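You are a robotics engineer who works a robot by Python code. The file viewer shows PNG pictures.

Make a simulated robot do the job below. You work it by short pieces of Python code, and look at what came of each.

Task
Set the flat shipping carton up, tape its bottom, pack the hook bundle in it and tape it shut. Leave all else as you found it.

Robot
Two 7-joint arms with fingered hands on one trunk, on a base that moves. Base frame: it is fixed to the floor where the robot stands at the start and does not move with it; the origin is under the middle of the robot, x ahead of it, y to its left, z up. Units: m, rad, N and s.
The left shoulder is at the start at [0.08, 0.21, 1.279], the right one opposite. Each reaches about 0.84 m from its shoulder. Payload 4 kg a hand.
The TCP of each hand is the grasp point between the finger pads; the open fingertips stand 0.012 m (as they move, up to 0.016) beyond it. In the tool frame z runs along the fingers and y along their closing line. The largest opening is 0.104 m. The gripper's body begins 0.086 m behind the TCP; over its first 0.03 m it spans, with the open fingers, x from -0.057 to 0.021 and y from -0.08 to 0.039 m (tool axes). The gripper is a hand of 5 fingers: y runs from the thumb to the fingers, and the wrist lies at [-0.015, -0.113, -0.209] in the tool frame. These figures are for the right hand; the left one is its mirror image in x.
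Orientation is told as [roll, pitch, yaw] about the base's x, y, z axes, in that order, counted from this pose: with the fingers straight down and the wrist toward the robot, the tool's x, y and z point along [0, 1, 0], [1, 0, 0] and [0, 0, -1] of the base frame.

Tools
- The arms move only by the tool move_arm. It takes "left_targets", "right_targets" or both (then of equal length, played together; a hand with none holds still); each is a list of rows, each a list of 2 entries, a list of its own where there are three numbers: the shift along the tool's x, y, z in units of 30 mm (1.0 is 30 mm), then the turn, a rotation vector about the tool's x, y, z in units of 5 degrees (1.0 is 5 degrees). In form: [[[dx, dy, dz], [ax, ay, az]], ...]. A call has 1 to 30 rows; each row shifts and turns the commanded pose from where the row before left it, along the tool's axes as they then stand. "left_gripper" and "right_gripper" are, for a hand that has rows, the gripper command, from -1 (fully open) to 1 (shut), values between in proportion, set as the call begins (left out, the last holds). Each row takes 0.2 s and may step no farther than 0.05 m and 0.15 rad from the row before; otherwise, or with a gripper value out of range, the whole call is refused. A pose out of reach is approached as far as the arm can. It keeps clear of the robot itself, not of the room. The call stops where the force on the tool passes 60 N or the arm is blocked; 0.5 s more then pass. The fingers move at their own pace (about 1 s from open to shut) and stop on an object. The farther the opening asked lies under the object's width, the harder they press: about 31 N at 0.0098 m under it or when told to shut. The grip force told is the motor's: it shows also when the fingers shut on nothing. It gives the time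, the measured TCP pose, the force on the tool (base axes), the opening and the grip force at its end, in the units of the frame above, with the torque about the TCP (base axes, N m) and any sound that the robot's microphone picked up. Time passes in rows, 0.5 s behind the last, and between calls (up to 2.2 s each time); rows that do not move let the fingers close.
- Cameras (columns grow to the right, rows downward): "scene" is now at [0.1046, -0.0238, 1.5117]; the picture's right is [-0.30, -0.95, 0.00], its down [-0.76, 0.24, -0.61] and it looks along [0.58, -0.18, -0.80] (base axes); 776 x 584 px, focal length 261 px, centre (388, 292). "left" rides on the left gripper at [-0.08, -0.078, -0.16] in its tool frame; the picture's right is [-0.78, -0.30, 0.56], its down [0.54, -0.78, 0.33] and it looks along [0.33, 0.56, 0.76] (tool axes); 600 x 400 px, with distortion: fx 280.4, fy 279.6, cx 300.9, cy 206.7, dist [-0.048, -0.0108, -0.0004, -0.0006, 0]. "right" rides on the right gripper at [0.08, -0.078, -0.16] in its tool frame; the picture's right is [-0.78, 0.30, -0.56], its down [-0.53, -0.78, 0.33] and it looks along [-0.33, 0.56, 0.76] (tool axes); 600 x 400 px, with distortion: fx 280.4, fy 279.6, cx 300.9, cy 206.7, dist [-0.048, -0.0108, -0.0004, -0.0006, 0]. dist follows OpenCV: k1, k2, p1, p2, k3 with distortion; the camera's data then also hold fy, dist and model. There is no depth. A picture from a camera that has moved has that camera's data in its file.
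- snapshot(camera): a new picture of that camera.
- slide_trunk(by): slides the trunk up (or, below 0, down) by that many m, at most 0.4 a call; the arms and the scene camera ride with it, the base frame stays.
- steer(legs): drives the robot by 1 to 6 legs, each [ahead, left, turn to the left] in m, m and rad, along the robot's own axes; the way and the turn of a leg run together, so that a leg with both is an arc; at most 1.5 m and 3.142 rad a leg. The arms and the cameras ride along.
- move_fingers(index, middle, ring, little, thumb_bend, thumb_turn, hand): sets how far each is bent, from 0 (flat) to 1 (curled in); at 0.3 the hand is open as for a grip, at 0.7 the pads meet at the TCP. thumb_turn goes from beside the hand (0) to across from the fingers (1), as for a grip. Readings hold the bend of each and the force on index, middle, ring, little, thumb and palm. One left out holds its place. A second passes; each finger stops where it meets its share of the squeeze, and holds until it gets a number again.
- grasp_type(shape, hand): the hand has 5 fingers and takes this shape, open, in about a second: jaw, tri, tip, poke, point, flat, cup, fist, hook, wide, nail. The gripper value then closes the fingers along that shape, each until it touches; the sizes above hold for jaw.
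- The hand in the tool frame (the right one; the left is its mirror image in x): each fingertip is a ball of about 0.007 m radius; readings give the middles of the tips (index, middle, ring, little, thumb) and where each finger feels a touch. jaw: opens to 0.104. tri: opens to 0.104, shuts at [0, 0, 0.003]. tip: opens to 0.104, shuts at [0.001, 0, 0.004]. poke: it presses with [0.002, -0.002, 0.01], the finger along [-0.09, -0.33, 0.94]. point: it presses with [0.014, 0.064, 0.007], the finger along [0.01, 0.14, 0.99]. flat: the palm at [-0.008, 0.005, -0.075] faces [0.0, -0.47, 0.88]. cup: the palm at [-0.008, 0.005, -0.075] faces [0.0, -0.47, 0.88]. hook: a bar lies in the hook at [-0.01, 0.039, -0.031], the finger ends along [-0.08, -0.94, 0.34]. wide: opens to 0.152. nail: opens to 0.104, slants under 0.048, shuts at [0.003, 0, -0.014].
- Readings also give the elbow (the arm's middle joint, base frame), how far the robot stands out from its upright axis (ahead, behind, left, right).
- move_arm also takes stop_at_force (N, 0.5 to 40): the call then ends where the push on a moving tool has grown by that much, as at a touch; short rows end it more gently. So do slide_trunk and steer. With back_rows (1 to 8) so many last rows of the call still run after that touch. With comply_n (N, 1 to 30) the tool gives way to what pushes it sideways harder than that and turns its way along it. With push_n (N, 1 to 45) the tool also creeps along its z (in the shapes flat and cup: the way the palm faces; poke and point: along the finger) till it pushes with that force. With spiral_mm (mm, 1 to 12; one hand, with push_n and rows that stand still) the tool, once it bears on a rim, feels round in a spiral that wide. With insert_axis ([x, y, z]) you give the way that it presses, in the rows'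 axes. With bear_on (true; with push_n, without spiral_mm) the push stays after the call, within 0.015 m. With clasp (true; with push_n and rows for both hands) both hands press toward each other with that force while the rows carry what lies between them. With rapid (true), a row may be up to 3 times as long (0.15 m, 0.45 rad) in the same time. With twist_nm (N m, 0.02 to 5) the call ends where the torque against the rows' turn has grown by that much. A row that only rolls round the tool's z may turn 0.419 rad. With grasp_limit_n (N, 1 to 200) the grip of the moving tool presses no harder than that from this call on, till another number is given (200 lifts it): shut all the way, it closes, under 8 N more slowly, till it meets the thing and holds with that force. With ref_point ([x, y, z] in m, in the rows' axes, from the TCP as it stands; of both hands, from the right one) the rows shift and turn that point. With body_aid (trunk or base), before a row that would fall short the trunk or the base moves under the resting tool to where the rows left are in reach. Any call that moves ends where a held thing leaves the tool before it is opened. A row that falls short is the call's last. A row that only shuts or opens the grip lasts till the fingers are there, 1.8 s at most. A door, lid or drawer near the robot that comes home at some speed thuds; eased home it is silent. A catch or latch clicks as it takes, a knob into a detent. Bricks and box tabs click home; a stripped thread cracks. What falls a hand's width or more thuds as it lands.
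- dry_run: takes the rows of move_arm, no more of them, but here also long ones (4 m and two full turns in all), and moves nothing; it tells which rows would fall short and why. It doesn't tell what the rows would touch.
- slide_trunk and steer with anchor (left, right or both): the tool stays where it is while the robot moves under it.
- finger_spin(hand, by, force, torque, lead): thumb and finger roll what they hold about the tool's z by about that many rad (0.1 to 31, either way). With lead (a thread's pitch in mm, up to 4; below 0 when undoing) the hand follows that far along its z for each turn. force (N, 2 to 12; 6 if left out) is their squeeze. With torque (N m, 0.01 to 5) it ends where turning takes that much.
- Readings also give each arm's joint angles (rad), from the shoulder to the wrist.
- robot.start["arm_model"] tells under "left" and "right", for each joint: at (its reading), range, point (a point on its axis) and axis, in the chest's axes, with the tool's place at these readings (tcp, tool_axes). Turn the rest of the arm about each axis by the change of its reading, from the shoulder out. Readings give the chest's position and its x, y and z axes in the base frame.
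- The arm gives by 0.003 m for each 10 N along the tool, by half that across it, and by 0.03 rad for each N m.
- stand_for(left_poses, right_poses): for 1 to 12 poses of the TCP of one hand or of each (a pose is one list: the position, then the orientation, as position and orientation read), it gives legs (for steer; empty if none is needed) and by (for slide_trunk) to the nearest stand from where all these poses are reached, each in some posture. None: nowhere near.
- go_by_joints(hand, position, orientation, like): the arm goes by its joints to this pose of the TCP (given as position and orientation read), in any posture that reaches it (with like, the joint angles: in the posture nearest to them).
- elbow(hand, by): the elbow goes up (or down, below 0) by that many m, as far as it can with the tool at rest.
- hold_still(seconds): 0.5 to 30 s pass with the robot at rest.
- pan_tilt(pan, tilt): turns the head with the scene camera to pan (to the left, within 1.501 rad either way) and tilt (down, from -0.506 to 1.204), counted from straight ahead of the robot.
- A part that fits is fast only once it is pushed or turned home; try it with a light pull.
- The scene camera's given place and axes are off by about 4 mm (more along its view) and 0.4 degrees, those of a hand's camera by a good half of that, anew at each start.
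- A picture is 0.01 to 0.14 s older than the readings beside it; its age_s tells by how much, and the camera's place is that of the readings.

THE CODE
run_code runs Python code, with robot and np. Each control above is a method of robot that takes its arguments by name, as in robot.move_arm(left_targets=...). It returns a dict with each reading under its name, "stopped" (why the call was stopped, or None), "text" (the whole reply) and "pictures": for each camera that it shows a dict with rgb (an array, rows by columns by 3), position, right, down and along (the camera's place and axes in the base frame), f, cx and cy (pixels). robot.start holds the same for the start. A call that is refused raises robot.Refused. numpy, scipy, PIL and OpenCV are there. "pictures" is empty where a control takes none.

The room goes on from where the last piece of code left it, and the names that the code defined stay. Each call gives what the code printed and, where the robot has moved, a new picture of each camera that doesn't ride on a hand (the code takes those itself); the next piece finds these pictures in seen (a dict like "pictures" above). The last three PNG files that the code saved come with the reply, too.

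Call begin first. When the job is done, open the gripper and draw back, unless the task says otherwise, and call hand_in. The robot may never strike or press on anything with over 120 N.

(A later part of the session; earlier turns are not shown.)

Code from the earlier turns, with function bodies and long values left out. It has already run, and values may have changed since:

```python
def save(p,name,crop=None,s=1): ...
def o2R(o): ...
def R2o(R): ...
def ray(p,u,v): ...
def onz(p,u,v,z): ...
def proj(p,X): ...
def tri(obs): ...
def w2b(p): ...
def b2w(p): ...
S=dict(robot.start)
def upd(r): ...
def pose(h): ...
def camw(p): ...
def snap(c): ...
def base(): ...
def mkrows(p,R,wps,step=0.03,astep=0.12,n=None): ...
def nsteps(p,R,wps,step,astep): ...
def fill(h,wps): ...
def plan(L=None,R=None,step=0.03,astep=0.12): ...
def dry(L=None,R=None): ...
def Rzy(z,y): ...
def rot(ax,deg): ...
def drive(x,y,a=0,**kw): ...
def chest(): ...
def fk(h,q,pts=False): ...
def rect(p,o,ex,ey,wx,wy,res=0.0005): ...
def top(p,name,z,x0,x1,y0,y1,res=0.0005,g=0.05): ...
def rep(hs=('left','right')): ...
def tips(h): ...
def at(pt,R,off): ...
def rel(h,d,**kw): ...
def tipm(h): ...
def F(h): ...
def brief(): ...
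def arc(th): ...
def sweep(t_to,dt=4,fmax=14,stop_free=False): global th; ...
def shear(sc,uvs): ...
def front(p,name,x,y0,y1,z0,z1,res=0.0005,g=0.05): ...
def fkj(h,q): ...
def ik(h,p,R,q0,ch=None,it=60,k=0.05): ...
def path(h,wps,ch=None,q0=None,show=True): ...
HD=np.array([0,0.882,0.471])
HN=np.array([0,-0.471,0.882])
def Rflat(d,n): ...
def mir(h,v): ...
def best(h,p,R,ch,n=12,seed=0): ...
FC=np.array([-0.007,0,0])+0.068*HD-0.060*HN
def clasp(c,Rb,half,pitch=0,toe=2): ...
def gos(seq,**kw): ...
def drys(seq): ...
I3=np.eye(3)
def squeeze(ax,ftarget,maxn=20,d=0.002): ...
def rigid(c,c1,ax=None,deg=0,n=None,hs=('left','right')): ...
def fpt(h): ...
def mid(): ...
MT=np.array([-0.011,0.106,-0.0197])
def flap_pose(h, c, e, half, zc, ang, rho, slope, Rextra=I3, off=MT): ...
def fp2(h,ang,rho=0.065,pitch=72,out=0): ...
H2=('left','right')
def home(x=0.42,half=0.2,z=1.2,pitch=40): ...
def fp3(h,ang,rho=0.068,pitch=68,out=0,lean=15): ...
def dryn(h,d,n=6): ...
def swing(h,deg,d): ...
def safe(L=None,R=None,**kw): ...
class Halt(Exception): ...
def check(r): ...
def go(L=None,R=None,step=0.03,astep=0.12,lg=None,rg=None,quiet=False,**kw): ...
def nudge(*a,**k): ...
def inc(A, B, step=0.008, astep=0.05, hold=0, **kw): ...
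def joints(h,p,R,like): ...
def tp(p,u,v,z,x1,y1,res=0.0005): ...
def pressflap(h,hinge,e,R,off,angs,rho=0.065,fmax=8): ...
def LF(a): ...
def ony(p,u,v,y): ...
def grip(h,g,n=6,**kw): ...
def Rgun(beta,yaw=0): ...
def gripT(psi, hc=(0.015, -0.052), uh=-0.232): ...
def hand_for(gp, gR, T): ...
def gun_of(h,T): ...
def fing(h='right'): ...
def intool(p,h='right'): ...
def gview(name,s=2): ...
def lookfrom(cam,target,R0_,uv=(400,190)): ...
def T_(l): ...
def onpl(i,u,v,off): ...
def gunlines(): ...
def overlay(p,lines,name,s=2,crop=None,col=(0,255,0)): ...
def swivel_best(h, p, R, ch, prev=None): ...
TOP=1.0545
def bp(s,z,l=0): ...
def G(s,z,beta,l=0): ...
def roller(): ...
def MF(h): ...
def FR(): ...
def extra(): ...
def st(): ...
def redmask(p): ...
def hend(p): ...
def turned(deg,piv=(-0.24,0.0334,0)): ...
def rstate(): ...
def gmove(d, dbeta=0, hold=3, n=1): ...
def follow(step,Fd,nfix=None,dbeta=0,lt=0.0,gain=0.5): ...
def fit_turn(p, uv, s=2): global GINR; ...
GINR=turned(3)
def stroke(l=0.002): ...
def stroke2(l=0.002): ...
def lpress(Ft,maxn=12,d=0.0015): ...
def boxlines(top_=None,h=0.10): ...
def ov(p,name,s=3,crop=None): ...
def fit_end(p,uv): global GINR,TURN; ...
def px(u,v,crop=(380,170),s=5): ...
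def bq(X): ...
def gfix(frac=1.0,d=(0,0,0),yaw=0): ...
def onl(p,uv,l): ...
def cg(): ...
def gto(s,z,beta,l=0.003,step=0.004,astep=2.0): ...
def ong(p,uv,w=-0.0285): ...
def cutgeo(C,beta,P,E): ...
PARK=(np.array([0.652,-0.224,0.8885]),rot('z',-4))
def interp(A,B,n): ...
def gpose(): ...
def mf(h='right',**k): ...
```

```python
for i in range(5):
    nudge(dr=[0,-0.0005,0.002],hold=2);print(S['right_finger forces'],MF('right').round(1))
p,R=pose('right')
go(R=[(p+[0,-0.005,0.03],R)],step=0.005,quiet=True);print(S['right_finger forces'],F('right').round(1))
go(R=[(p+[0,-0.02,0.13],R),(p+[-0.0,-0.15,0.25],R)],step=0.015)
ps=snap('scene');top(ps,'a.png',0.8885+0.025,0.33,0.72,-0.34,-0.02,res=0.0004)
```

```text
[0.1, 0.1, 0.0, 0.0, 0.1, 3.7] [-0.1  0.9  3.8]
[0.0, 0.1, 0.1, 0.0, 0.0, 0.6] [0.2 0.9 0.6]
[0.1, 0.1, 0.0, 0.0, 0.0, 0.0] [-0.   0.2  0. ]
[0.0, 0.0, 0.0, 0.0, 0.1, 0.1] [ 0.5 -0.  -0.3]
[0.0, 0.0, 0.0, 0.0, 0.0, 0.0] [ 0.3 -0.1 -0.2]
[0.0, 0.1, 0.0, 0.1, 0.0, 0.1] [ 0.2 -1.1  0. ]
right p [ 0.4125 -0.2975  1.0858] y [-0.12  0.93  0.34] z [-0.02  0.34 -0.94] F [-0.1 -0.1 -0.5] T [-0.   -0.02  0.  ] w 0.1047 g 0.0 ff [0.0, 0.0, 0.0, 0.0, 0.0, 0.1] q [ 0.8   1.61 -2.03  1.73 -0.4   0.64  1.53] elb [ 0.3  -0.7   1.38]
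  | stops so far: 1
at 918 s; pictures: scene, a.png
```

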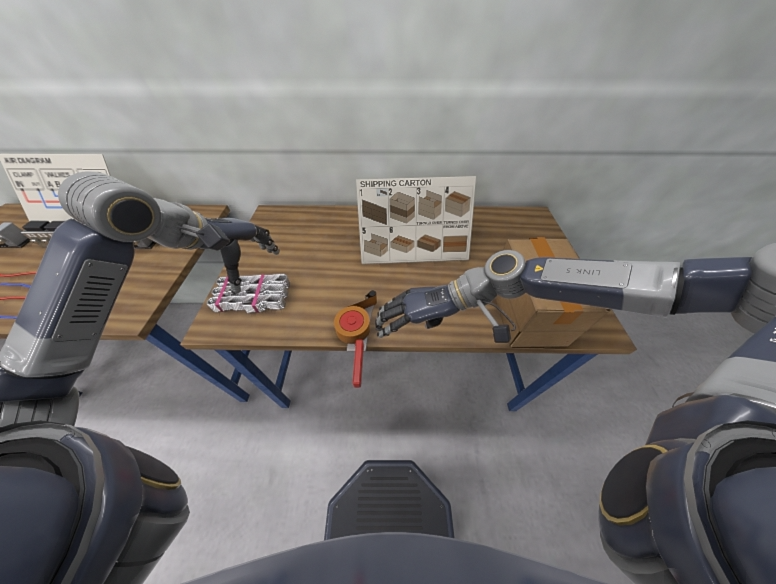

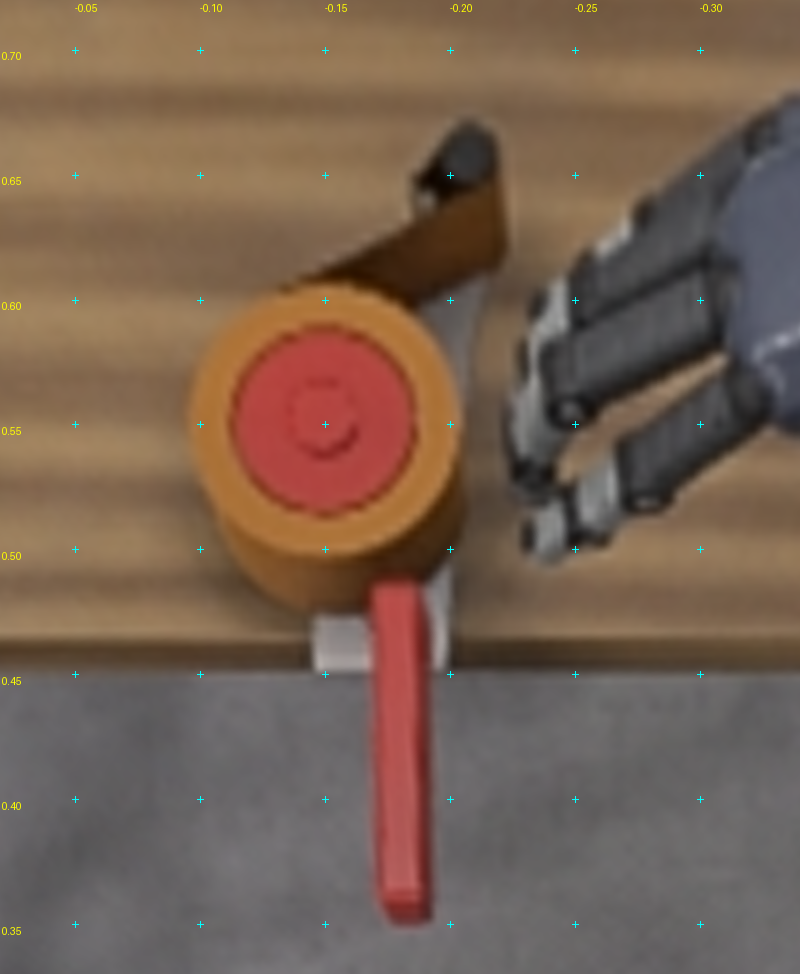

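```python
print('FC',FC,'MT',MT,'HD',HD,'HN',HN)
H=home(x=0.42,half=0.2,z=1.2,pitch=30)
safe(L=[H['left']],R=[H['right']])
for h in H2: upd(robot.grasp_type(shape='flat',hand=h))
print(S['right_fingertips'],(np.array(S['right_fingertips'])-FC)@np.stack([[1,0,0],HD,HN],1))
for bx,cz in((0.1,1.43),(0.15,1.43),(0.15,1.36),(0.2,1.4)):
    print('---',bx,cz)
    seq=[clasp([0.62,-0.724,1.0],I3,0.1,0),clasp([0.62,-0.724,1.1],I3,0.1,0),clasp([0.63,-0.724,1.1],I3,0.1,45),clasp([0.65,-0.724,1.1],I3,0.1,90),clasp([0.65,-0.724,1.0],I3,0.1,90),clasp([0.65,-0.724,0.93],I3,0.1,90)]
    o=path('right',[s['right'] for s in seq],ch=[bx,-0.724,cz,0],show=False)
    for x in o: print(x[0].round(2),'%.3f %.2f'%x[1:])
```

```text
FC [-0.007   0.0882 -0.0209] MT [-0.011   0.106  -0.0197] HD [0.    0.882 0.471] HN [ 0.    -0.471  0.882]
NOT RUN: left hand would fall short: row 22 (row 22: the arm would meet the robot's body; short by 0.008 m and 0.087 rad; the last pose is in reach with the trunk moved by 0.05 m; with body_aid the robot looks for a place from which the rows are in reach)
right hand would fall short: row 22 (row 22: the arm would meet the robot's body; short by 0.009 m and 0.122 rad; the last pose is in reach with the trunk moved by 0.05 m; with body_aid the robot looks for a place from which the rows are in reach)
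left 
[[0.0107, 0.0927, -0.0215], [-0.0109, 0.1048, -0.0172], [-0.032, 0.0941, -0.0209], [-0.0535, 0.0734, -0.0336], [0.0519, 0.0487, -0.0429]] [[ 0.0177  0.0037 -0.0026]
 [-0.0039  0.0163 -0.0045]
 [-0.025   0.0052 -0.0028]
 [-0.0465 -0.0191 -0.0042]
 [ 0.0589 -0.0452 -0.0008]]
--- 0.1 1.43
[ 1.25  0.53 -2.41  1.19  1.08  0.83  1.14] 0.000 0.16
[ 1.26  0.76 -2.45  1.62  1.47  0.76  0.79] 0.000 0.12
[ 0.48  1.85 -2.52  1.96  2.84  0.57  1.22] 0.003 0.02
[ 0.55  1.33 -1.48  1.21  1.7  -1.3   2.17] 0.000 0.71
[ 0.5   1.04 -1.35  1.08  1.43 -1.27  2.03] 0.000 0.74
[ 0.42  0.89 -1.23  0.91  1.29 -1.21  1.88] 0.000 0.79
--- 0.15 1.43
[ 1.34  0.59 -2.55  1.29  1.2   0.97  1.03] 0.075 0.02
[ 1.34  0.8  -2.55  1.72  1.47  0.9   0.73] 0.074 0.02
[ 0.54  1.8  -2.52  2.12  2.84  0.73  1.1 ] 0.012 0.02
[ 0.67  1.35 -1.56  1.46  1.69 -1.23  2.3 ] 0.000 0.71
[ 0.65  0.98 -1.44  1.33  1.36 -1.27  2.15] 0.000 0.74
[ 0.59  0.77 -1.31  1.17  1.18 -1.24  1.99] 0.000 0.76
--- 0.15 1.36
[ 1.35  0.74 -2.55  1.6   1.38  0.91  0.82] 0.084 0.02
[ 1.28  0.94 -2.55  1.97  1.7   0.91  0.54] 0.030 0.02
[ 0.43  2.14 -2.55  2.24  2.84  0.63  1.41] 0.030 0.02
[ 0.67  1.48 -1.46  1.48  1.8  -1.33  2.35] 0.000 0.65
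[ 0.66  1.17 -1.46  1.43  1.52 -1.31  2.27] 0.000 0.70
[ 0.64  0.95 -1.4   1.33  1.32 -1.3   2.15] 0.000 0.71
--- 0.2 1.4
[ 1.66  0.74 -2.55  1.58  1.15  1.02  0.89] 0.299 0.02
[ 1.49  0.92 -2.55  1.95  1.44  1.02  0.61] 0.234 0.02
[ 0.55  1.87 -2.52  2.33  2.84  0.87  1.08] 0.028 0.02
[ 0.77  1.44 -1.59  1.69  1.74 -1.2   2.44] 0.000 0.57
[ 0.79  1.   -1.53  1.6   1.35 -1.29  2.31] 0.000 0.69
[ 0.78  0.72 -1.41  1.46  1.1  -1.33  2.13] 0.000 0.67
at 920 s; pictures: scene
```

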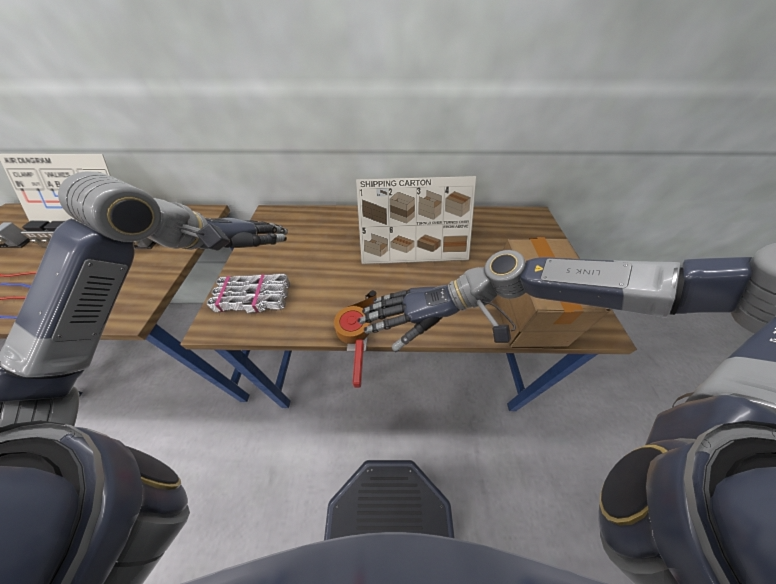

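```python
def tryseq(bx,cz,p0,q0=None,half=0.1):
    seq=[clasp([0.62,-0.724,1.0],I3,half,p0),clasp([0.62,-0.724,1.09],I3,half,p0)]+[clasp([0.62+0.01*i,-0.724,1.09],I3,half,p0+30*i) for i in(1,2,3)]+[clasp([0.65,-0.724,z],I3,half,p0+90) for z in(1.0,0.93)]
    o=path('right',[s['right'] for s in seq],ch=[bx,-0.724,cz,0],show=False,q0=np.array([0.5,0.4,-0.8,1.3,0.3,0.3,0.3]) if q0 is None else q0)
    return o
for bx in(-0.05,0.0,0.05):
  for cz in(1.3,1.36,1.43):
    for p0 in(-10,0,10):
        o=tryseq(bx,cz,p0);print(bx,cz,p0,'err %.3f'%max(x[1] for x in o),'margins',np.round([x[2] for x in o],2),o[0][0].round(1),o[4][0].round(1))
```

```text
-0.05 1.3 -10 err 0.000 margins [1.08 0.98 0.9  0.7  0.46 0.47 0.36] [ 0.8  0.5 -1.4  1.1  0.5  0.5  1.5] [ 0.1  1.5 -0.8  0.5  1.2 -1.5  1.8]
-0.05 1.3 0 err 0.250 margins [0.97 0.99 0.93 0.59 0.02 0.02 0.02] [ 0.9  0.5 -1.5  1.3  0.7  0.2  1.4] [-0.1  1.7 -0.6  0.1  1.1 -1.6  1.6]
-0.05 1.3 10 err 0.418 margins [1.12 0.9  0.77 0.5  0.02 0.02 0.02] [ 0.6  0.2 -0.9  1.4  1.1 -0.3  0.8] [-0.3  1.9 -0.7  0.1  1.1 -1.6  1.4]
-0.05 1.36 -10 err 0.000 margins [0.8  1.03 1.01 0.83 0.48 0.38 0.12] [ 0.6  0.5 -1.3  0.8  0.4  0.7  1.6] [ 0.1  1.4 -0.8  0.5  1.2 -1.5  1.8]
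-0.05 1.36 0 err 0.241 margins [1.04 0.95 1.01 0.7  0.02 0.02 0.02] [ 0.8  0.5 -1.5  1.1  0.5  0.4  1.5] [-0.1  1.6 -0.6  0.1  1.1 -1.5  1.5]
-0.05 1.36 10 err 0.446 margins [1.   1.04 0.93 0.59 0.02 0.02 0.02] [ 0.9  0.5 -1.6  1.3  1.   0.1  1.2] [-0.2  1.8 -0.7  0.1  1.1 -1.5  1.4]
-0.05 1.43 -10 err 0.236 margins [0.24 0.9  1.11 1.   0.42 0.12 0.02] [ 0.1  0.5 -1.1  0.3  0.6  1.   1.6] [ 0.1  1.3 -0.8  0.5  1.2 -1.4  1.7]
-0.05 1.43 0 err 0.400 margins [0.68 1.04 1.15 0.86 0.02 0.02 0.02] [ 0.5  0.5 -1.3  0.7  0.5  0.7  1.6] [-0.1  1.5 -0.7  0.1  1.2 -1.4  1.5]
-0.05 1.43 10 err 0.541 margins [0.92 0.98 1.15 0.73 0.02 0.02 0.02] [ 0.7  0.5 -1.5  1.   0.7  0.3  1.6] [-0.2  1.7 -0.7  0.1  1.2 -1.5  1.3]
0.0 1.3 -10 err 0.000 margins [0.72 0.64 0.71 0.64 0.48 0.64 0.74] [ 1.1  0.4 -1.7  1.3  0.4  0.5  1.5] [ 0.3  1.4 -1.   0.9  1.4 -1.5  2. ]
0.0 1.3 0 err 0.000 margins [0.63 0.63 0.73 0.58 0.36 0.5  0.42] [ 1.2  0.4 -1.8  1.5  0.7  0.2  1.3] [ 0.2  1.5 -1.   0.5  1.5 -1.6  1.9]
0.0 1.3 10 err 0.221 margins [0.95 0.72 0.72 0.53 0.02 0.02 0.02] [ 0.8  0.  -0.9  1.6  1.  -0.4  0.6] [-0.1  1.7 -0.9  0.1  1.3 -1.7  1.6]
0.0 1.36 -10 err 0.000 margins [0.92 0.65 0.83 0.75 0.53 0.7  0.69] [ 0.9  0.3 -1.5  1.   0.2  0.7  1.6] [ 0.3  1.3 -1.   0.9  1.3 -1.5  2. ]
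0.0 1.36 0 err 0.000 margins [0.72 0.59 0.81 0.64 0.43 0.44 0.23] [ 1.1  0.4 -1.8  1.3  0.5  0.4  1.5] [ 0.2  1.4 -1.   0.6  1.4 -1.6  1.9]
0.0 1.36 10 err 0.292 margins [0.67 0.87 0.85 0.58 0.02 0.02 0.02] [ 1.2  0.4 -1.8  1.4  1.   0.1  1.1] [-0.1  1.6 -0.8  0.1  1.3 -1.7  1.6]
0.0 1.43 -10 err 0.000 margins [0.56 0.83 0.79 0.93 0.61 0.69 0.45] [ 0.5  0.4 -1.3  0.6  0.4  1.   1.6] [ 0.3  1.1 -0.9  0.9  1.2 -1.4  1.9]
0.0 1.43 0 err 0.204 margins [0.88 0.65 0.95 0.78 0.48 0.23 0.02] [ 0.9  0.3 -1.5  0.9  0.3  0.6  1.7] [ 0.1  1.3 -0.9  0.5  1.3 -1.5  1.8]
0.0 1.43 10 err 0.388 margins [0.82 0.62 0.96 0.68 0.02 0.02 0.02] [ 1.   0.4 -1.7  1.1  0.5  0.3  1.6] [-0.1  1.5 -0.7  0.1  1.2 -1.6  1.5]
0.05 1.3 -10 err 0.105 margins [0.4  0.45 0.08 0.02 0.63 0.7  0.75] [ 1.3  0.6 -2.2  1.4  0.9  0.6  1.1] [ 0.5  1.5 -1.3  1.2  1.7 -1.4  2.2]
0.05 1.3 0 err 0.010 margins [0.39 0.48 0.02 0.64 0.45 0.56 0.64] [ 1.4  0.6 -2.2  1.6  1.3  0.4  0.8] [ 0.4  1.5 -1.3  0.9  1.8 -1.6  2.1]
0.05 1.3 10 err 0.000 margins [0.8  0.56 0.6  0.54 0.27 0.4  0.46] [ 0.9 -0.3 -0.8  1.8  1.1 -0.6  0.4] [ 0.2  1.6 -1.2  0.6  1.8 -1.7  2. ]
0.05 1.36 -10 err 0.000 margins [0.48 0.4  0.47 0.7  0.55 0.7  0.79] [ 1.3  0.4 -2.1  1.2  0.6  0.7  1.3] [ 0.5  1.2 -1.1  1.2  1.4 -1.5  2.1]
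0.05 1.36 0 err 0.000 margins [0.38 0.4  0.02 0.64 0.54 0.63 0.7 ] [ 1.3  0.5 -2.2  1.4  1.   0.5  1.1] [ 0.4  1.4 -1.3  0.9  1.7 -1.5  2.1]
0.05 1.36 10 err 0.001 margins [0.4  0.43 0.02 0.74 0.37 0.47 0.28] [ 1.4  0.5 -2.2  1.6  1.4  0.2  0.7] [ 0.2  1.5 -1.2  0.6  1.7 -1.6  2. ]
0.05 1.43 -10 err 0.000 margins [0.76 0.44 0.4  0.87 0.6  0.76 0.83] [ 0.9  0.2 -1.4  0.8 -0.   0.9  1.7] [ 0.4  1.1 -1.   1.2  1.2 -1.4  2. ]
0.05 1.43 0 err 0.520 margins [0.52 0.37 0.29 0.02 0.02 0.02 0.02] [ 1.3  0.4 -2.   1.1  0.6  0.6  1.4] [ 1.8 -1.1 -1.7  1.3 -0.9 -1.9  0.9]
0.05 1.43 10 err 0.600 margins [0.42 0.14 0.02 0.02 0.02 0.02 0.02] [ 1.3  0.5 -2.1  1.3  0.9  0.4  1.2] [ 1.8 -1.1 -1.7  1.2 -1.  -2.   0.9]
at 920 s; pictures: none, as the robot has not moved
```

```python
b=base();H=clasp([b[0]+0.60,b[1],1.19],I3,0.17,5)
qs={}
for h in H2:
    q,e_,P_=ik(h,*H[h],np.array([0.9,0.4,-1.5,1.3,0.5,0.3,1.4]));print(h,q.round(2),e_);qs[h]=q
    path(h,interp(pose(h),H[h],5))
```

```text
left [ 1.4   0.53 -1.6   1.95  0.8  -0.4   1.37] 1.8670653977139892e-16
l q [ 1.21  1.17 -1.11  1.84  1.33 -1.31  0.34] err 0.000 margin 0.65 j1 elb [0.17 0.21 1.23] wr [0.39 0.08 1.39]
l q [ 1.2   0.94 -1.06  1.87  1.28 -1.23  0.5 ] err 0.000 margin 0.66 j1 elb [0.16 0.17 1.17] wr [0.39 0.08 1.35]
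l q [ 1.13  0.64 -0.93  1.91  1.15 -1.17  0.62] err 0.000 margin 0.65 j4 elb [0.15 0.1  1.11] wr [0.38 0.07 1.3 ]
l q [ 0.98  0.33 -0.78  1.95  1.03 -1.04  0.71] err 0.000 margin 0.62 j4 elb [0.13 0.02 1.07] wr [0.36 0.03 1.25]
l q [ 0.8   0.1  -0.71  1.95  0.95 -0.75  0.84] err 0.000 margin 0.62 j4 elb [ 0.09 -0.04  1.06] wr [ 0.35 -0.02  1.21]
right [ 1.47  0.56 -1.65  1.96  0.78 -0.37  1.43] 3.3422138886441676e-16
r q [ 1.02  1.29 -1.84  1.63 -0.53  0.78  1.82] err 0.000 margin 0.73 j3 elb [ 0.24 -0.73  1.28] wr [ 0.45 -0.53  1.21]
r q [ 1.15  1.19 -1.85  1.62 -0.33  0.7   1.92] err 0.000 margin 0.71 j3 elb [ 0.2  -0.74  1.25] wr [ 0.43 -0.56  1.19]
r q [ 1.24  1.17 -1.94  1.68  0.06  0.51  1.89] err 0.000 margin 0.63 j1 elb [ 0.18 -0.75  1.25] wr [ 0.41 -0.57  1.17]
r q [ 1.33  1.09 -1.94  1.81  0.54  0.23  1.72] err 0.000 margin 0.53 j1 elb [ 0.15 -0.74  1.23] wr [ 0.37 -0.55  1.18]
r q [ 1.46  0.59 -1.67  1.96  0.74 -0.35  1.48] err 0.000 margin 0.41 j1 elb [ 0.1  -0.65  1.11] wr [ 0.35 -0.52  1.21]
at 920 s; pictures: none, as the robot has not moved
```

```python
H=clasp([b[0]+0.65,b[1],1.17],I3,0.17,5)
safe(L=interp(pose('left'),H['left'],4),R=interp(pose('right'),H['right'],4))
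```

```text
left p [ 0.6002 -0.1551  1.1825] y [ 0.9   0.44 -0.08] z [ 0.43 -0.9  -0.04] F [-0.1 -0.1  0.7] T [-0.02 -0.04 -0.01] w 0.096 g 0.1 ff [0.0, 0.0, 0.0, 0.1, 0.0, 0.0] q [ 0.87  0.3  -0.9   1.74  1.02 -0.58  0.89] elb [0.13 0.01 1.06]
right p [ 0.598  -0.382   1.1811] y [ 0.89 -0.44 -0.08] z [ 0.44  0.9  -0.04] F [-0.2 -0.4 -0.3] T [-0.03 -0.04 -0.04] w 0.0001 g 0.0 ff [0.0, 0.1, 0.1, 0.1, 0.1, 0.0] q [ 1.24  0.78 -1.64  1.77  0.4  -0.18  1.99] elb [ 0.16 -0.68  1.14]
  | stops so far: 1
at 925 s; pictures: scene
```

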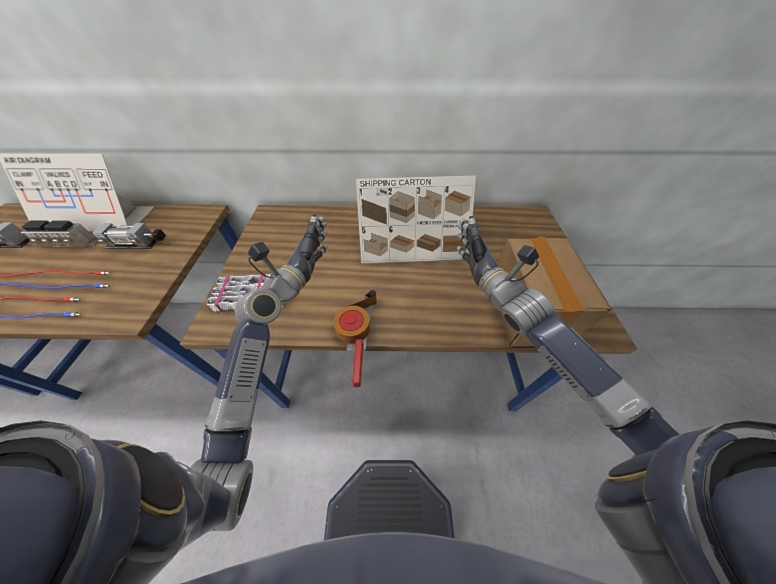

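```python
drive(-0.01,-0.724,0)
ps=snap('scene');top(ps,'a.png',TOP,0.45,0.82,-0.88,-0.57,res=0.0004);print(chest()[0]);rep()
```

```text
base [-0.0147 -0.7335  0.001 ] None
[-0.0098 -0.738   1.3554]
left p [ 0.5727 -0.6324  1.1829] y [ 0.9   0.42 -0.08] z [ 0.42 -0.91 -0.04] F [-0.2 -1.  -0.2] T [-0.01 -0.    0.  ] w 0.096 g 0.0 ff [0.0, 0.0, 0.1, 0.0, 0.1, 0.0] q [ 0.87  0.3  -0.9   1.74  1.02 -0.58  0.89] elb [ 0.11 -0.46  1.07]
right p [ 0.568  -0.859   1.1837] y [ 0.89 -0.45 -0.08] z [ 0.45  0.89 -0.04] F [0.6 0.5 0.1] T [-0.01 -0.    0.  ] w 0.0001 g 0.1 ff [0.0, 0.0, 0.0, 0.0, 0.1, 0.0] q [ 1.23  0.78 -1.64  1.77  0.4  -0.18  1.99] elb [ 0.11 -1.15  1.14]
  | stops so far: 1
at 929 s; pictures: scene, a.png
```

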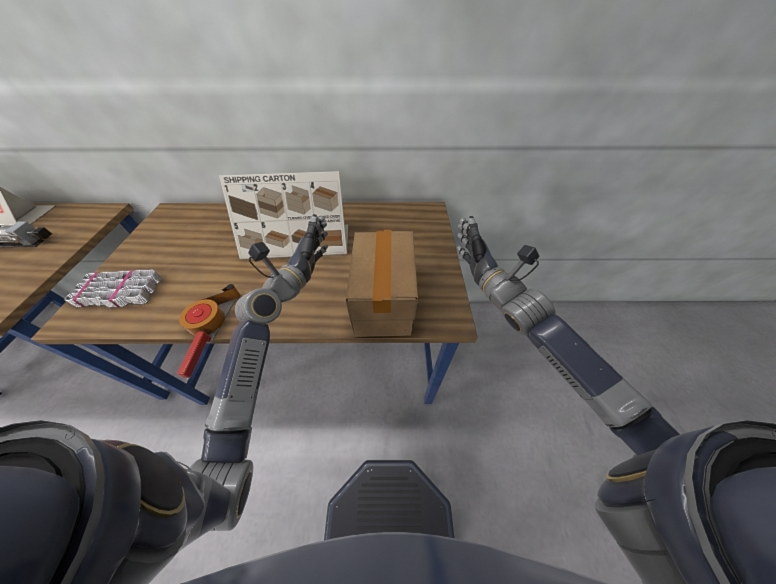

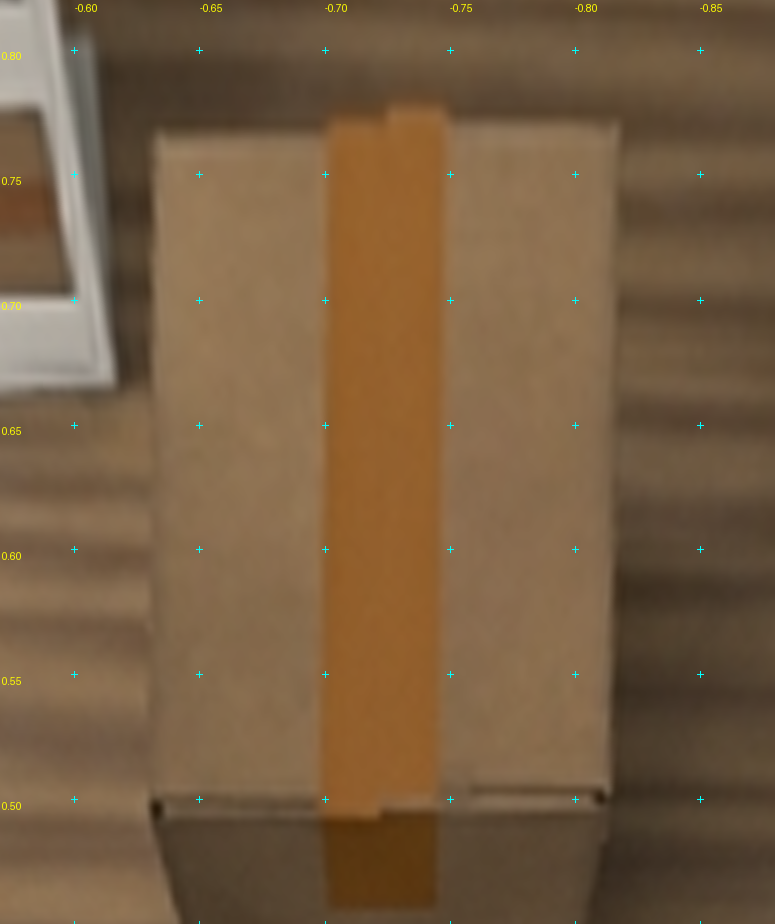

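```python
Rb1=rot('z',-0.6);C1=np.array([0.634,-0.7235,0.992])
def sgo(seq,**kw):
    if isinstance(seq,dict): seq=[seq]
    return safe(L=[s['left'] for s in seq],R=[s['right'] for s in seq],**kw)
drys([clasp(C1+[0,0,0.1],Rb1,0.14,-5),clasp(C1,Rb1,0.12,-10),clasp(C1,Rb1,0.098,-10),clasp(C1+[0,0,0.1],Rb1,0.098,-10),clasp(C1+[0.01,0,0.1],Rb1,0.098,35),clasp(C1+[0.02,0,0.1],Rb1,0.098,80),clasp(C1+[0.02,0,0.005],Rb1,0.098,80)])
sgo([clasp(C1+[0,0,0.1],Rb1,0.14,-5),clasp(C1,Rb1,0.125,-10)])
sgo(clasp(C1,Rb1,0.106,-10),step=0.006,quiet=True);brief()
squeeze(Rb1[:,1],4.5,d=0.0015)
```

```text
every row is in reach
left fingertips at the last pose, as now bent (base frame): [[0.495, -0.77, 0.996], [0.476, -0.765, 0.981], [0.453, -0.759, 0.987], [0.427, -0.754, 1.008], [0.515, -0.773, 1.046]]
right fingertips at the last pose, as now bent (base frame): [[0.439, -0.968, 0.996], [0.419, -0.965, 0.981], [0.397, -0.96, 0.986], [0.371, -0.952, 1.007], [0.458, -0.98, 1.045]]
left p [ 0.5634 -0.6548  0.9868] y [0.89 0.43 0.16] z [ 0.42 -0.9   0.07] F [ 0.1  0.3 -0.9] T [0.02 0.01 0.01] w 0.096 g 0.1 ff [0.1, 0.0, 0.1, 0.2, 0.1, 0.1] q [ 0.53  0.2  -0.67  0.94  2.64 -0.75 -1.09] elb [ 0.1  -0.49  1.06]
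right p [ 0.5621 -0.7901  0.9862] y [ 0.88 -0.45  0.16] z [0.44 0.89 0.08] F [ 0.2 -0.   0. ] T [-0.01 -0.   -0.03] w 0.0001 g 0.0 ff [0.0, 0.0, 0.0, 0.0, 0.1, 0.0] q [ 0.79  0.34 -1.38  0.95  0.24  0.69  1.62] elb [ 0.12 -1.03  1.07]
  | stops so far: 1
L [ 0.6459 -0.6114  0.9905] [ 0.1 -0.3 -0.3] [0.0, 0.1, 0.1, 0.0, 0.0, 0.0] R [ 0.6427 -0.8343  0.9897] [-0.1 -0.1 -0.3] [0.1, 0.0, 0.0, 0.0, 0.1, 0.0] 
L [ 0.646  -0.622   0.9897] [-0.9  6.3  1.4] [0.6, 1.4, 0.7, 0.1, 3.0, 0.0] R [ 0.6429 -0.8217  0.99  ] [ 1.7 -5.9  0.8] [1.2, 1.2, 1.7, 0.1, 2.0, 0.0]
at 943 s; pictures: scene
```

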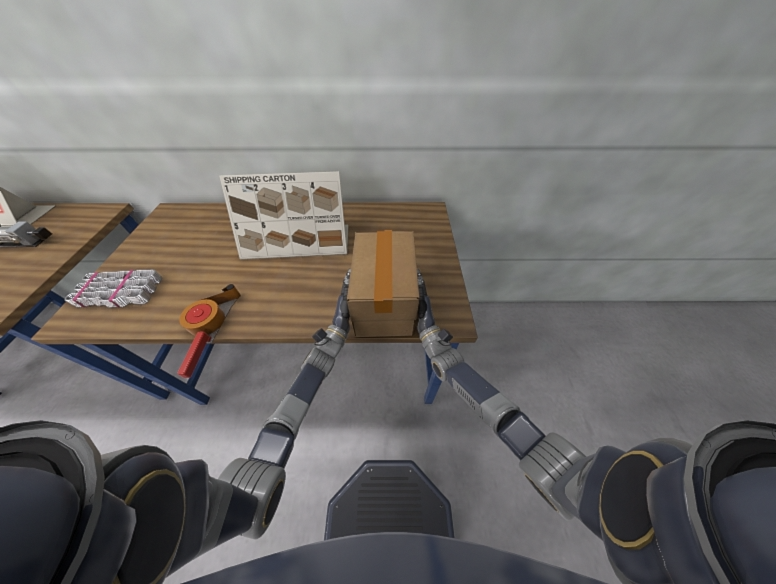

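```python
c=mid();gos(rigid(c,c+[0,0,0.015],n=3),step=0.006,quiet=True);brief()
c=mid();gos(rigid(c,c+[0,0,0.09]),step=0.012,quiet=True);brief()
c=mid();seq=rigid(c,c+[0.012,0,0],ax=Rb1[:,1],deg=90,n=26)
r=robot.dry_run(**{h+'_targets':v for h,v in plan([s['left'] for s in seq],[s['right'] for s in seq],0.05,0.14).items()});print(r['text'][:400]);rep()
```

```text
L [ 0.6448 -0.6221  1.0044] [ 0.4  4.5 -0.5] [0.5, 1.5, 1.1, 0.6, 0.8, 0.0] R [ 0.6423 -0.8226  1.0033] [-0.  -4.2  1.1] [0.8, 0.9, 2.3, 0.1, 0.6, 0.0] 
L [ 0.6459 -0.6239  1.0941] [0.3 3.8 0.5] [2.1, 1.3, 0.5, 0.5, 0.0, 0.0] R [ 0.6447 -0.8241  1.0934] [-0.7 -5.2 -0.1] [1.0, 1.9, 0.4, 0.0, 1.1, 0.0] 
every row is in reach
left fingertips at the last pose, as now bent (base frame): [[0.484, -0.78, 1.095], [0.465, -0.775, 1.08], [0.443, -0.767, 1.085], [0.418, -0.761, 1.107], [0.505, -0.784, 1.144]]
right fingertips at the last pose, as now bent (base frame): [[0.433, -0.961, 1.096], [0.414, -0.956, 1.08], [0.391, -0.95, 1.087], [0.365, -0.944, 1.107], [0.452, -0.967, 1.145]]
left p [ 0.567  -0.6872  1.0914] y [0.88 0.45 0.15] z [ 0.44 -0.89  0.08] F [0.3 3.8 0.5] T [-0.05  0.04  0.28] w 0.0 g 0.0 ff [2.1, 1.3, 0.5, 0.5, 0.0, 0.0] q [ 0.39  0.1  -0.52  1.38  2.27 -0.42 -0.71] elb [ 0.08 -0.51  1.05]
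right p [ 0.5657 -0.7565  1.0898] y [ 0.87 -0.46  0.15] z [0.45 0.89 0.07] F [-0.7 -5.2 -0.1] T [ 0.09 -0.02 -0.27] w 0.0002 g 0.1 ff [1.0, 1.9, 0.4, 0.0, 1.1, 0.0] q [ 0.9   0.28 -1.39  1.37  0.22  0.29  1.55] elb [ 0.1  -1.02  1.07]
  | left_touch: [[-0.0117, 0.0933, -0.0182], [0.0104, 0.102, -0.0125], [0.0316, 0.0938, -0.0166], [0.0544, 0.0715, -0.0288], -]
  | right_touch: [[0.0123, 0.0942, -0.02], [-0.0096, 0.1042, -0.0151], [-0.032, 0.0954, -0.0183], -, [0.025, 0.0042, -0.0647]]
  | stops so far: 1
at 947 s; pictures: scene
```

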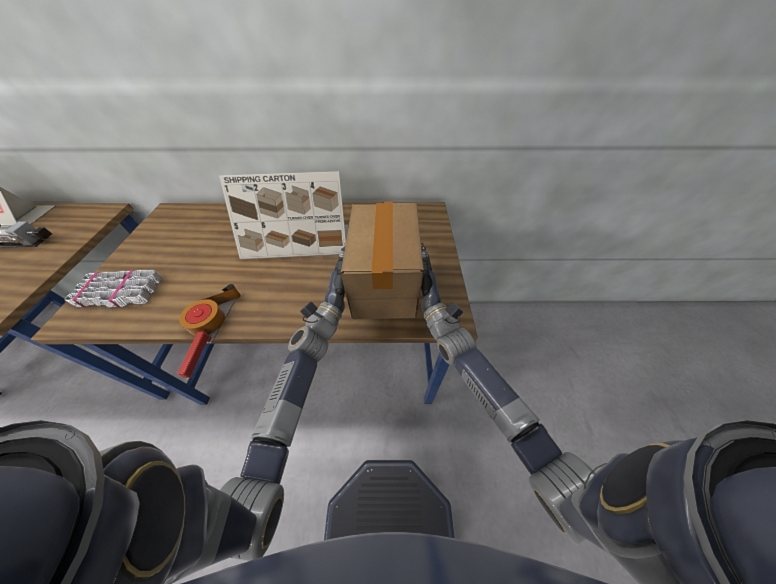

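```python
squeeze(Rb1[:,1],5.0,d=0.0007,maxn=2)
for k in range(3):
    c=mid();gos(rigid(c,c+[0.004,0,0],ax=Rb1[:,1],deg=30,n=10),step=0.05,astep=0.14,quiet=True);brief()
    squeeze(Rb1[:,1],4.0,d=0.0007,maxn=3)
ps=snap('scene');save(ps,'a.png',crop=(290,160,480,350),s=5);rep()
```

```text
L [ 0.6447 -0.622   1.0949] [-0.3  4.7 -1. ] [0.7, 1.9, 0.7, 0.0, 2.0, 0.0] R [ 0.6437 -0.82    1.0927] [ 1.2 -4.9 -0.8] [0.9, 0.8, 2.6, 0.0, 0.8, 0.0] 
L [ 0.6478 -0.6216  1.089 ] [-1.8  5.6 -0.1] [0.1, 1.1, 0.9, 0.0, 4.1, 0.0] R [ 0.6445 -0.8202  1.0887] [ 1.  -6.1 -1.7] [1.8, 2.2, 0.4, 0.0, 2.1, 0.1] 
L [ 0.6478 -0.6216  1.089 ] [-1.8  5.6 -0.1] [0.1, 1.1, 0.9, 0.0, 4.1, 0.0] R [ 0.6445 -0.8202  1.0887] [ 1.  -6.1 -1.7] [1.8, 2.2, 0.4, 0.0, 2.1, 0.1] 
L [ 0.6488 -0.6234  1.0864] [-0.2  6.9 -2.2] [0.8, 1.0, 1.1, 0.0, 4.0, 0.0] R [ 0.6447 -0.8223  1.0868] [ 0.9 -6.1 -0.2] [1.4, 0.7, 0.4, 0.1, 4.4, 0.0] 
L [ 0.6488 -0.6234  1.0864] [-0.2  6.9 -2.2] [0.8, 1.0, 1.1, 0.0, 4.0, 0.0] R [ 0.6447 -0.8223  1.0868] [ 0.9 -6.1 -0.2] [1.4, 0.7, 0.4, 0.1, 4.4, 0.0] 
L [ 0.6458 -0.6234  1.0845] [-0.1  7.  -1.2] [1.8, 1.0, 0.1, 0.0, 4.5, 0.1] R [ 0.6448 -0.8212  1.0856] [ 0.3 -7.4 -0.4] [0.6, 0.4, 0.3, 0.1, 5.8, 0.0] 
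L [ 0.6458 -0.6234  1.0845] [-0.1  7.  -1.2] [1.8, 1.0, 0.1, 0.0, 4.5, 0.1] R [ 0.6448 -0.8212  1.0856] [ 0.3 -7.4 -0.4] [0.6, 0.4, 0.3, 0.1, 5.8, 0.0] 
left p [ 0.6422 -0.6902  1.1639] y [ 0.16  0.46 -0.87] z [ 0.07 -0.89 -0.46] F [-0.1  7.  -1.2] T [0.04 0.   0.18] w 0.0001 g 0.1 ff [1.8, 1.0, 0.1, 0.0, 4.5, 0.1] q [ 0.12  1.16 -0.41  0.9   0.82 -1.71  1.86] elb [ 0.33 -0.49  1.22]
right p [ 0.6411 -0.7553  1.1648] y [ 0.15 -0.46 -0.87] z [ 0.08  0.89 -0.45] F [ 0.3 -7.4 -0.4] T [ 0.04  0.04 -0.16] w 0.0961 g 0.1 ff [0.6, 0.4, 0.3, 0.1, 5.8, 0.0] q [ 0.2   1.25 -0.79  0.9   1.13 -1.56  2.01] elb [ 0.34 -1.02  1.25]
  | left_touch: [[-0.0122, 0.0945, -0.0198], [0.0109, 0.1023, -0.0132], -, -, [-0.0229, 0.0053, -0.0648]]
  | right_touch: [[0.0106, 0.0944, -0.0192], [-0.0099, 0.1038, -0.014], -, -, [0.0227, 0.0021, -0.0656]]
  | stops so far: 1
at 955 s; pictures: scene, a.png
```

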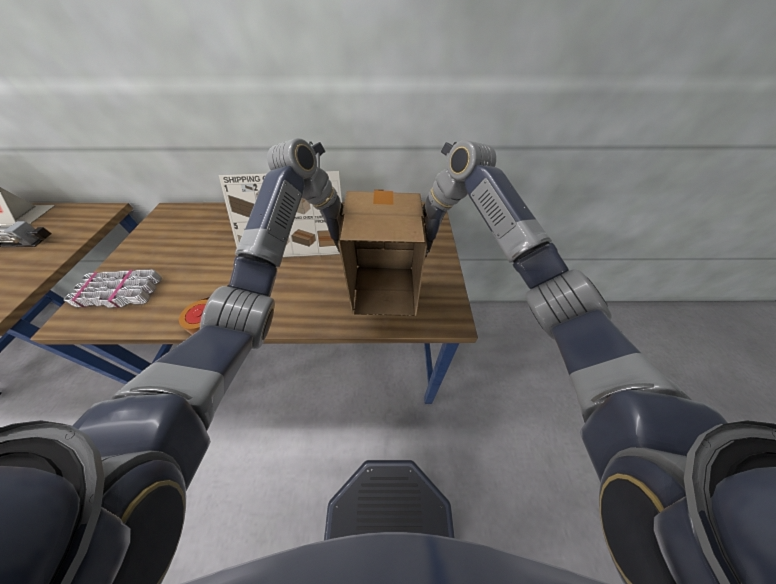

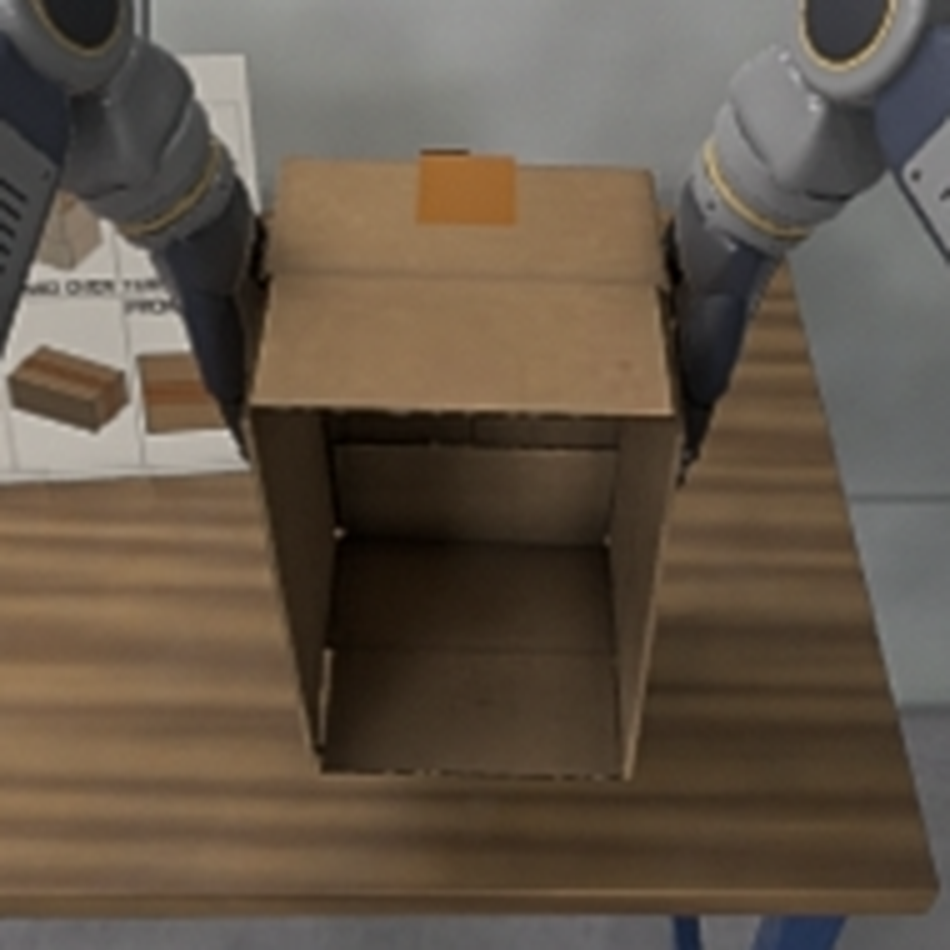

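```python
c=mid();print(c);gos(rigid(c,[c[0]+0.002,c[1],1.012]),step=0.012,quiet=True);brief()
for i in range(12):
    nudge(dl=[0,0,-0.002],dr=[0,0,-0.002],hold=3);fz=MF('left')[2]+MF('right')[2];print(mid().round(4),round(fz,1))
    if fz>0.5: break
save(snap('scene'),'a.png',crop=(290,180,480,370),s=5)
```

```text
[ 0.6468 -0.7227  1.0955]
L [ 0.6501 -0.6223  1.0023] [ 0.7  8.9 -1.1] [1.2, 1.3, 0.2, 0.1, 5.6, 0.1] R [ 0.6452 -0.8224  1.0016] [-0.1 -8.5 -1.1] [1.5, 0.3, 0.3, 0.0, 5.9, 0.0] 
[ 0.6486 -0.7234  1.01  ] -1.5
[ 0.6486 -0.7238  1.0083] -1.3
[ 0.6486 -0.7238  1.0071] -1.6
[ 0.649  -0.7226  1.0053] 2.2
at 963 s; pictures: scene, a.png
```

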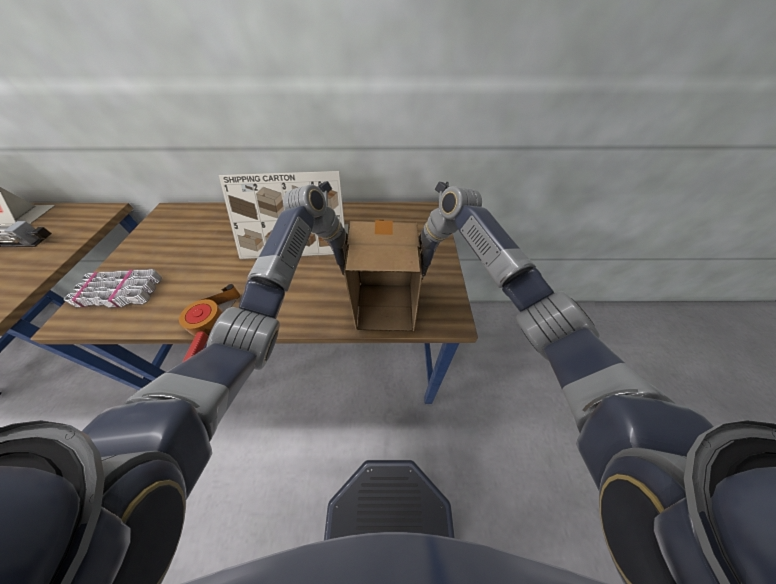

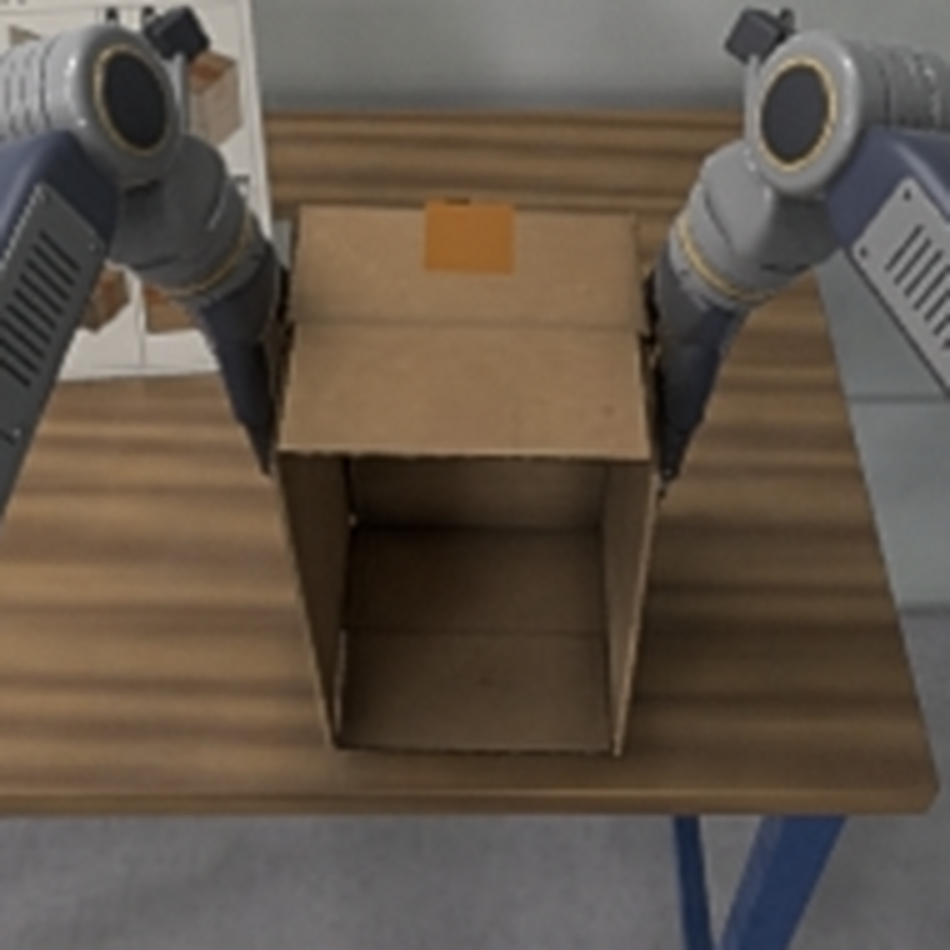

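```python
for d_ in(0.003,0.004,0.008): nudge(dl=[0,d_,0],dr=[0,-d_,0],n=2,hold=1)
brief()
C2=np.array([0.645,-0.7235,1.0])
sgo([clasp(C2+[0,0,0.005],Rb1,0.135,80,toe=3)]+[clasp(C2+[0,0,0.005],Rb1,0.135,p_,toe=5) for p_ in(50,20,-10)],step=0.04,astep=0.13)
ps=snap('scene');top(ps,'a.png',0.86+0.276,0.45,0.78,-0.88,-0.57,res=0.0004)
```

```text
L [ 0.6482 -0.6136  0.9942] [-0.2 -0.1  1.6] [0.0, 0.1, 0.0, 0.1, 0.0, 0.1] R [ 0.6458 -0.8303  0.9967] [ 0.6 -0.3  0.9] [0.1, 0.0, 0.0, 0.0, 0.0, 0.1] 
left p [ 0.573  -0.6414  0.9998] y [0.91 0.39 0.16] z [ 0.38 -0.92  0.08] F [-0.6 -1.1 -0.2] T [-0.02 -0.03  0.02] w 0.096 g 0.1 ff [0.0, 0.0, 0.0, 0.0, 0.0, 0.0] q [ 0.29  0.21 -0.25  0.94  2.34 -0.82 -0.88] elb [ 0.11 -0.51  1.06]
right p [ 0.5716 -0.8022  0.9986] y [ 0.9  -0.4   0.16] z [0.39 0.92 0.06] F [ 0.7 -0.4 -0.3] T [-0.01  0.03  0.02] w 0.0 g 0.2 ff [0.0, 0.1, 0.1, 0.1, 0.1, 0.1] q [ 0.48  0.22 -0.65  0.97  2.62 -0.7  -1.05] elb [ 0.1  -0.98  1.06]
  | stops so far: 1
at 971 s; pictures: scene, a.png
```

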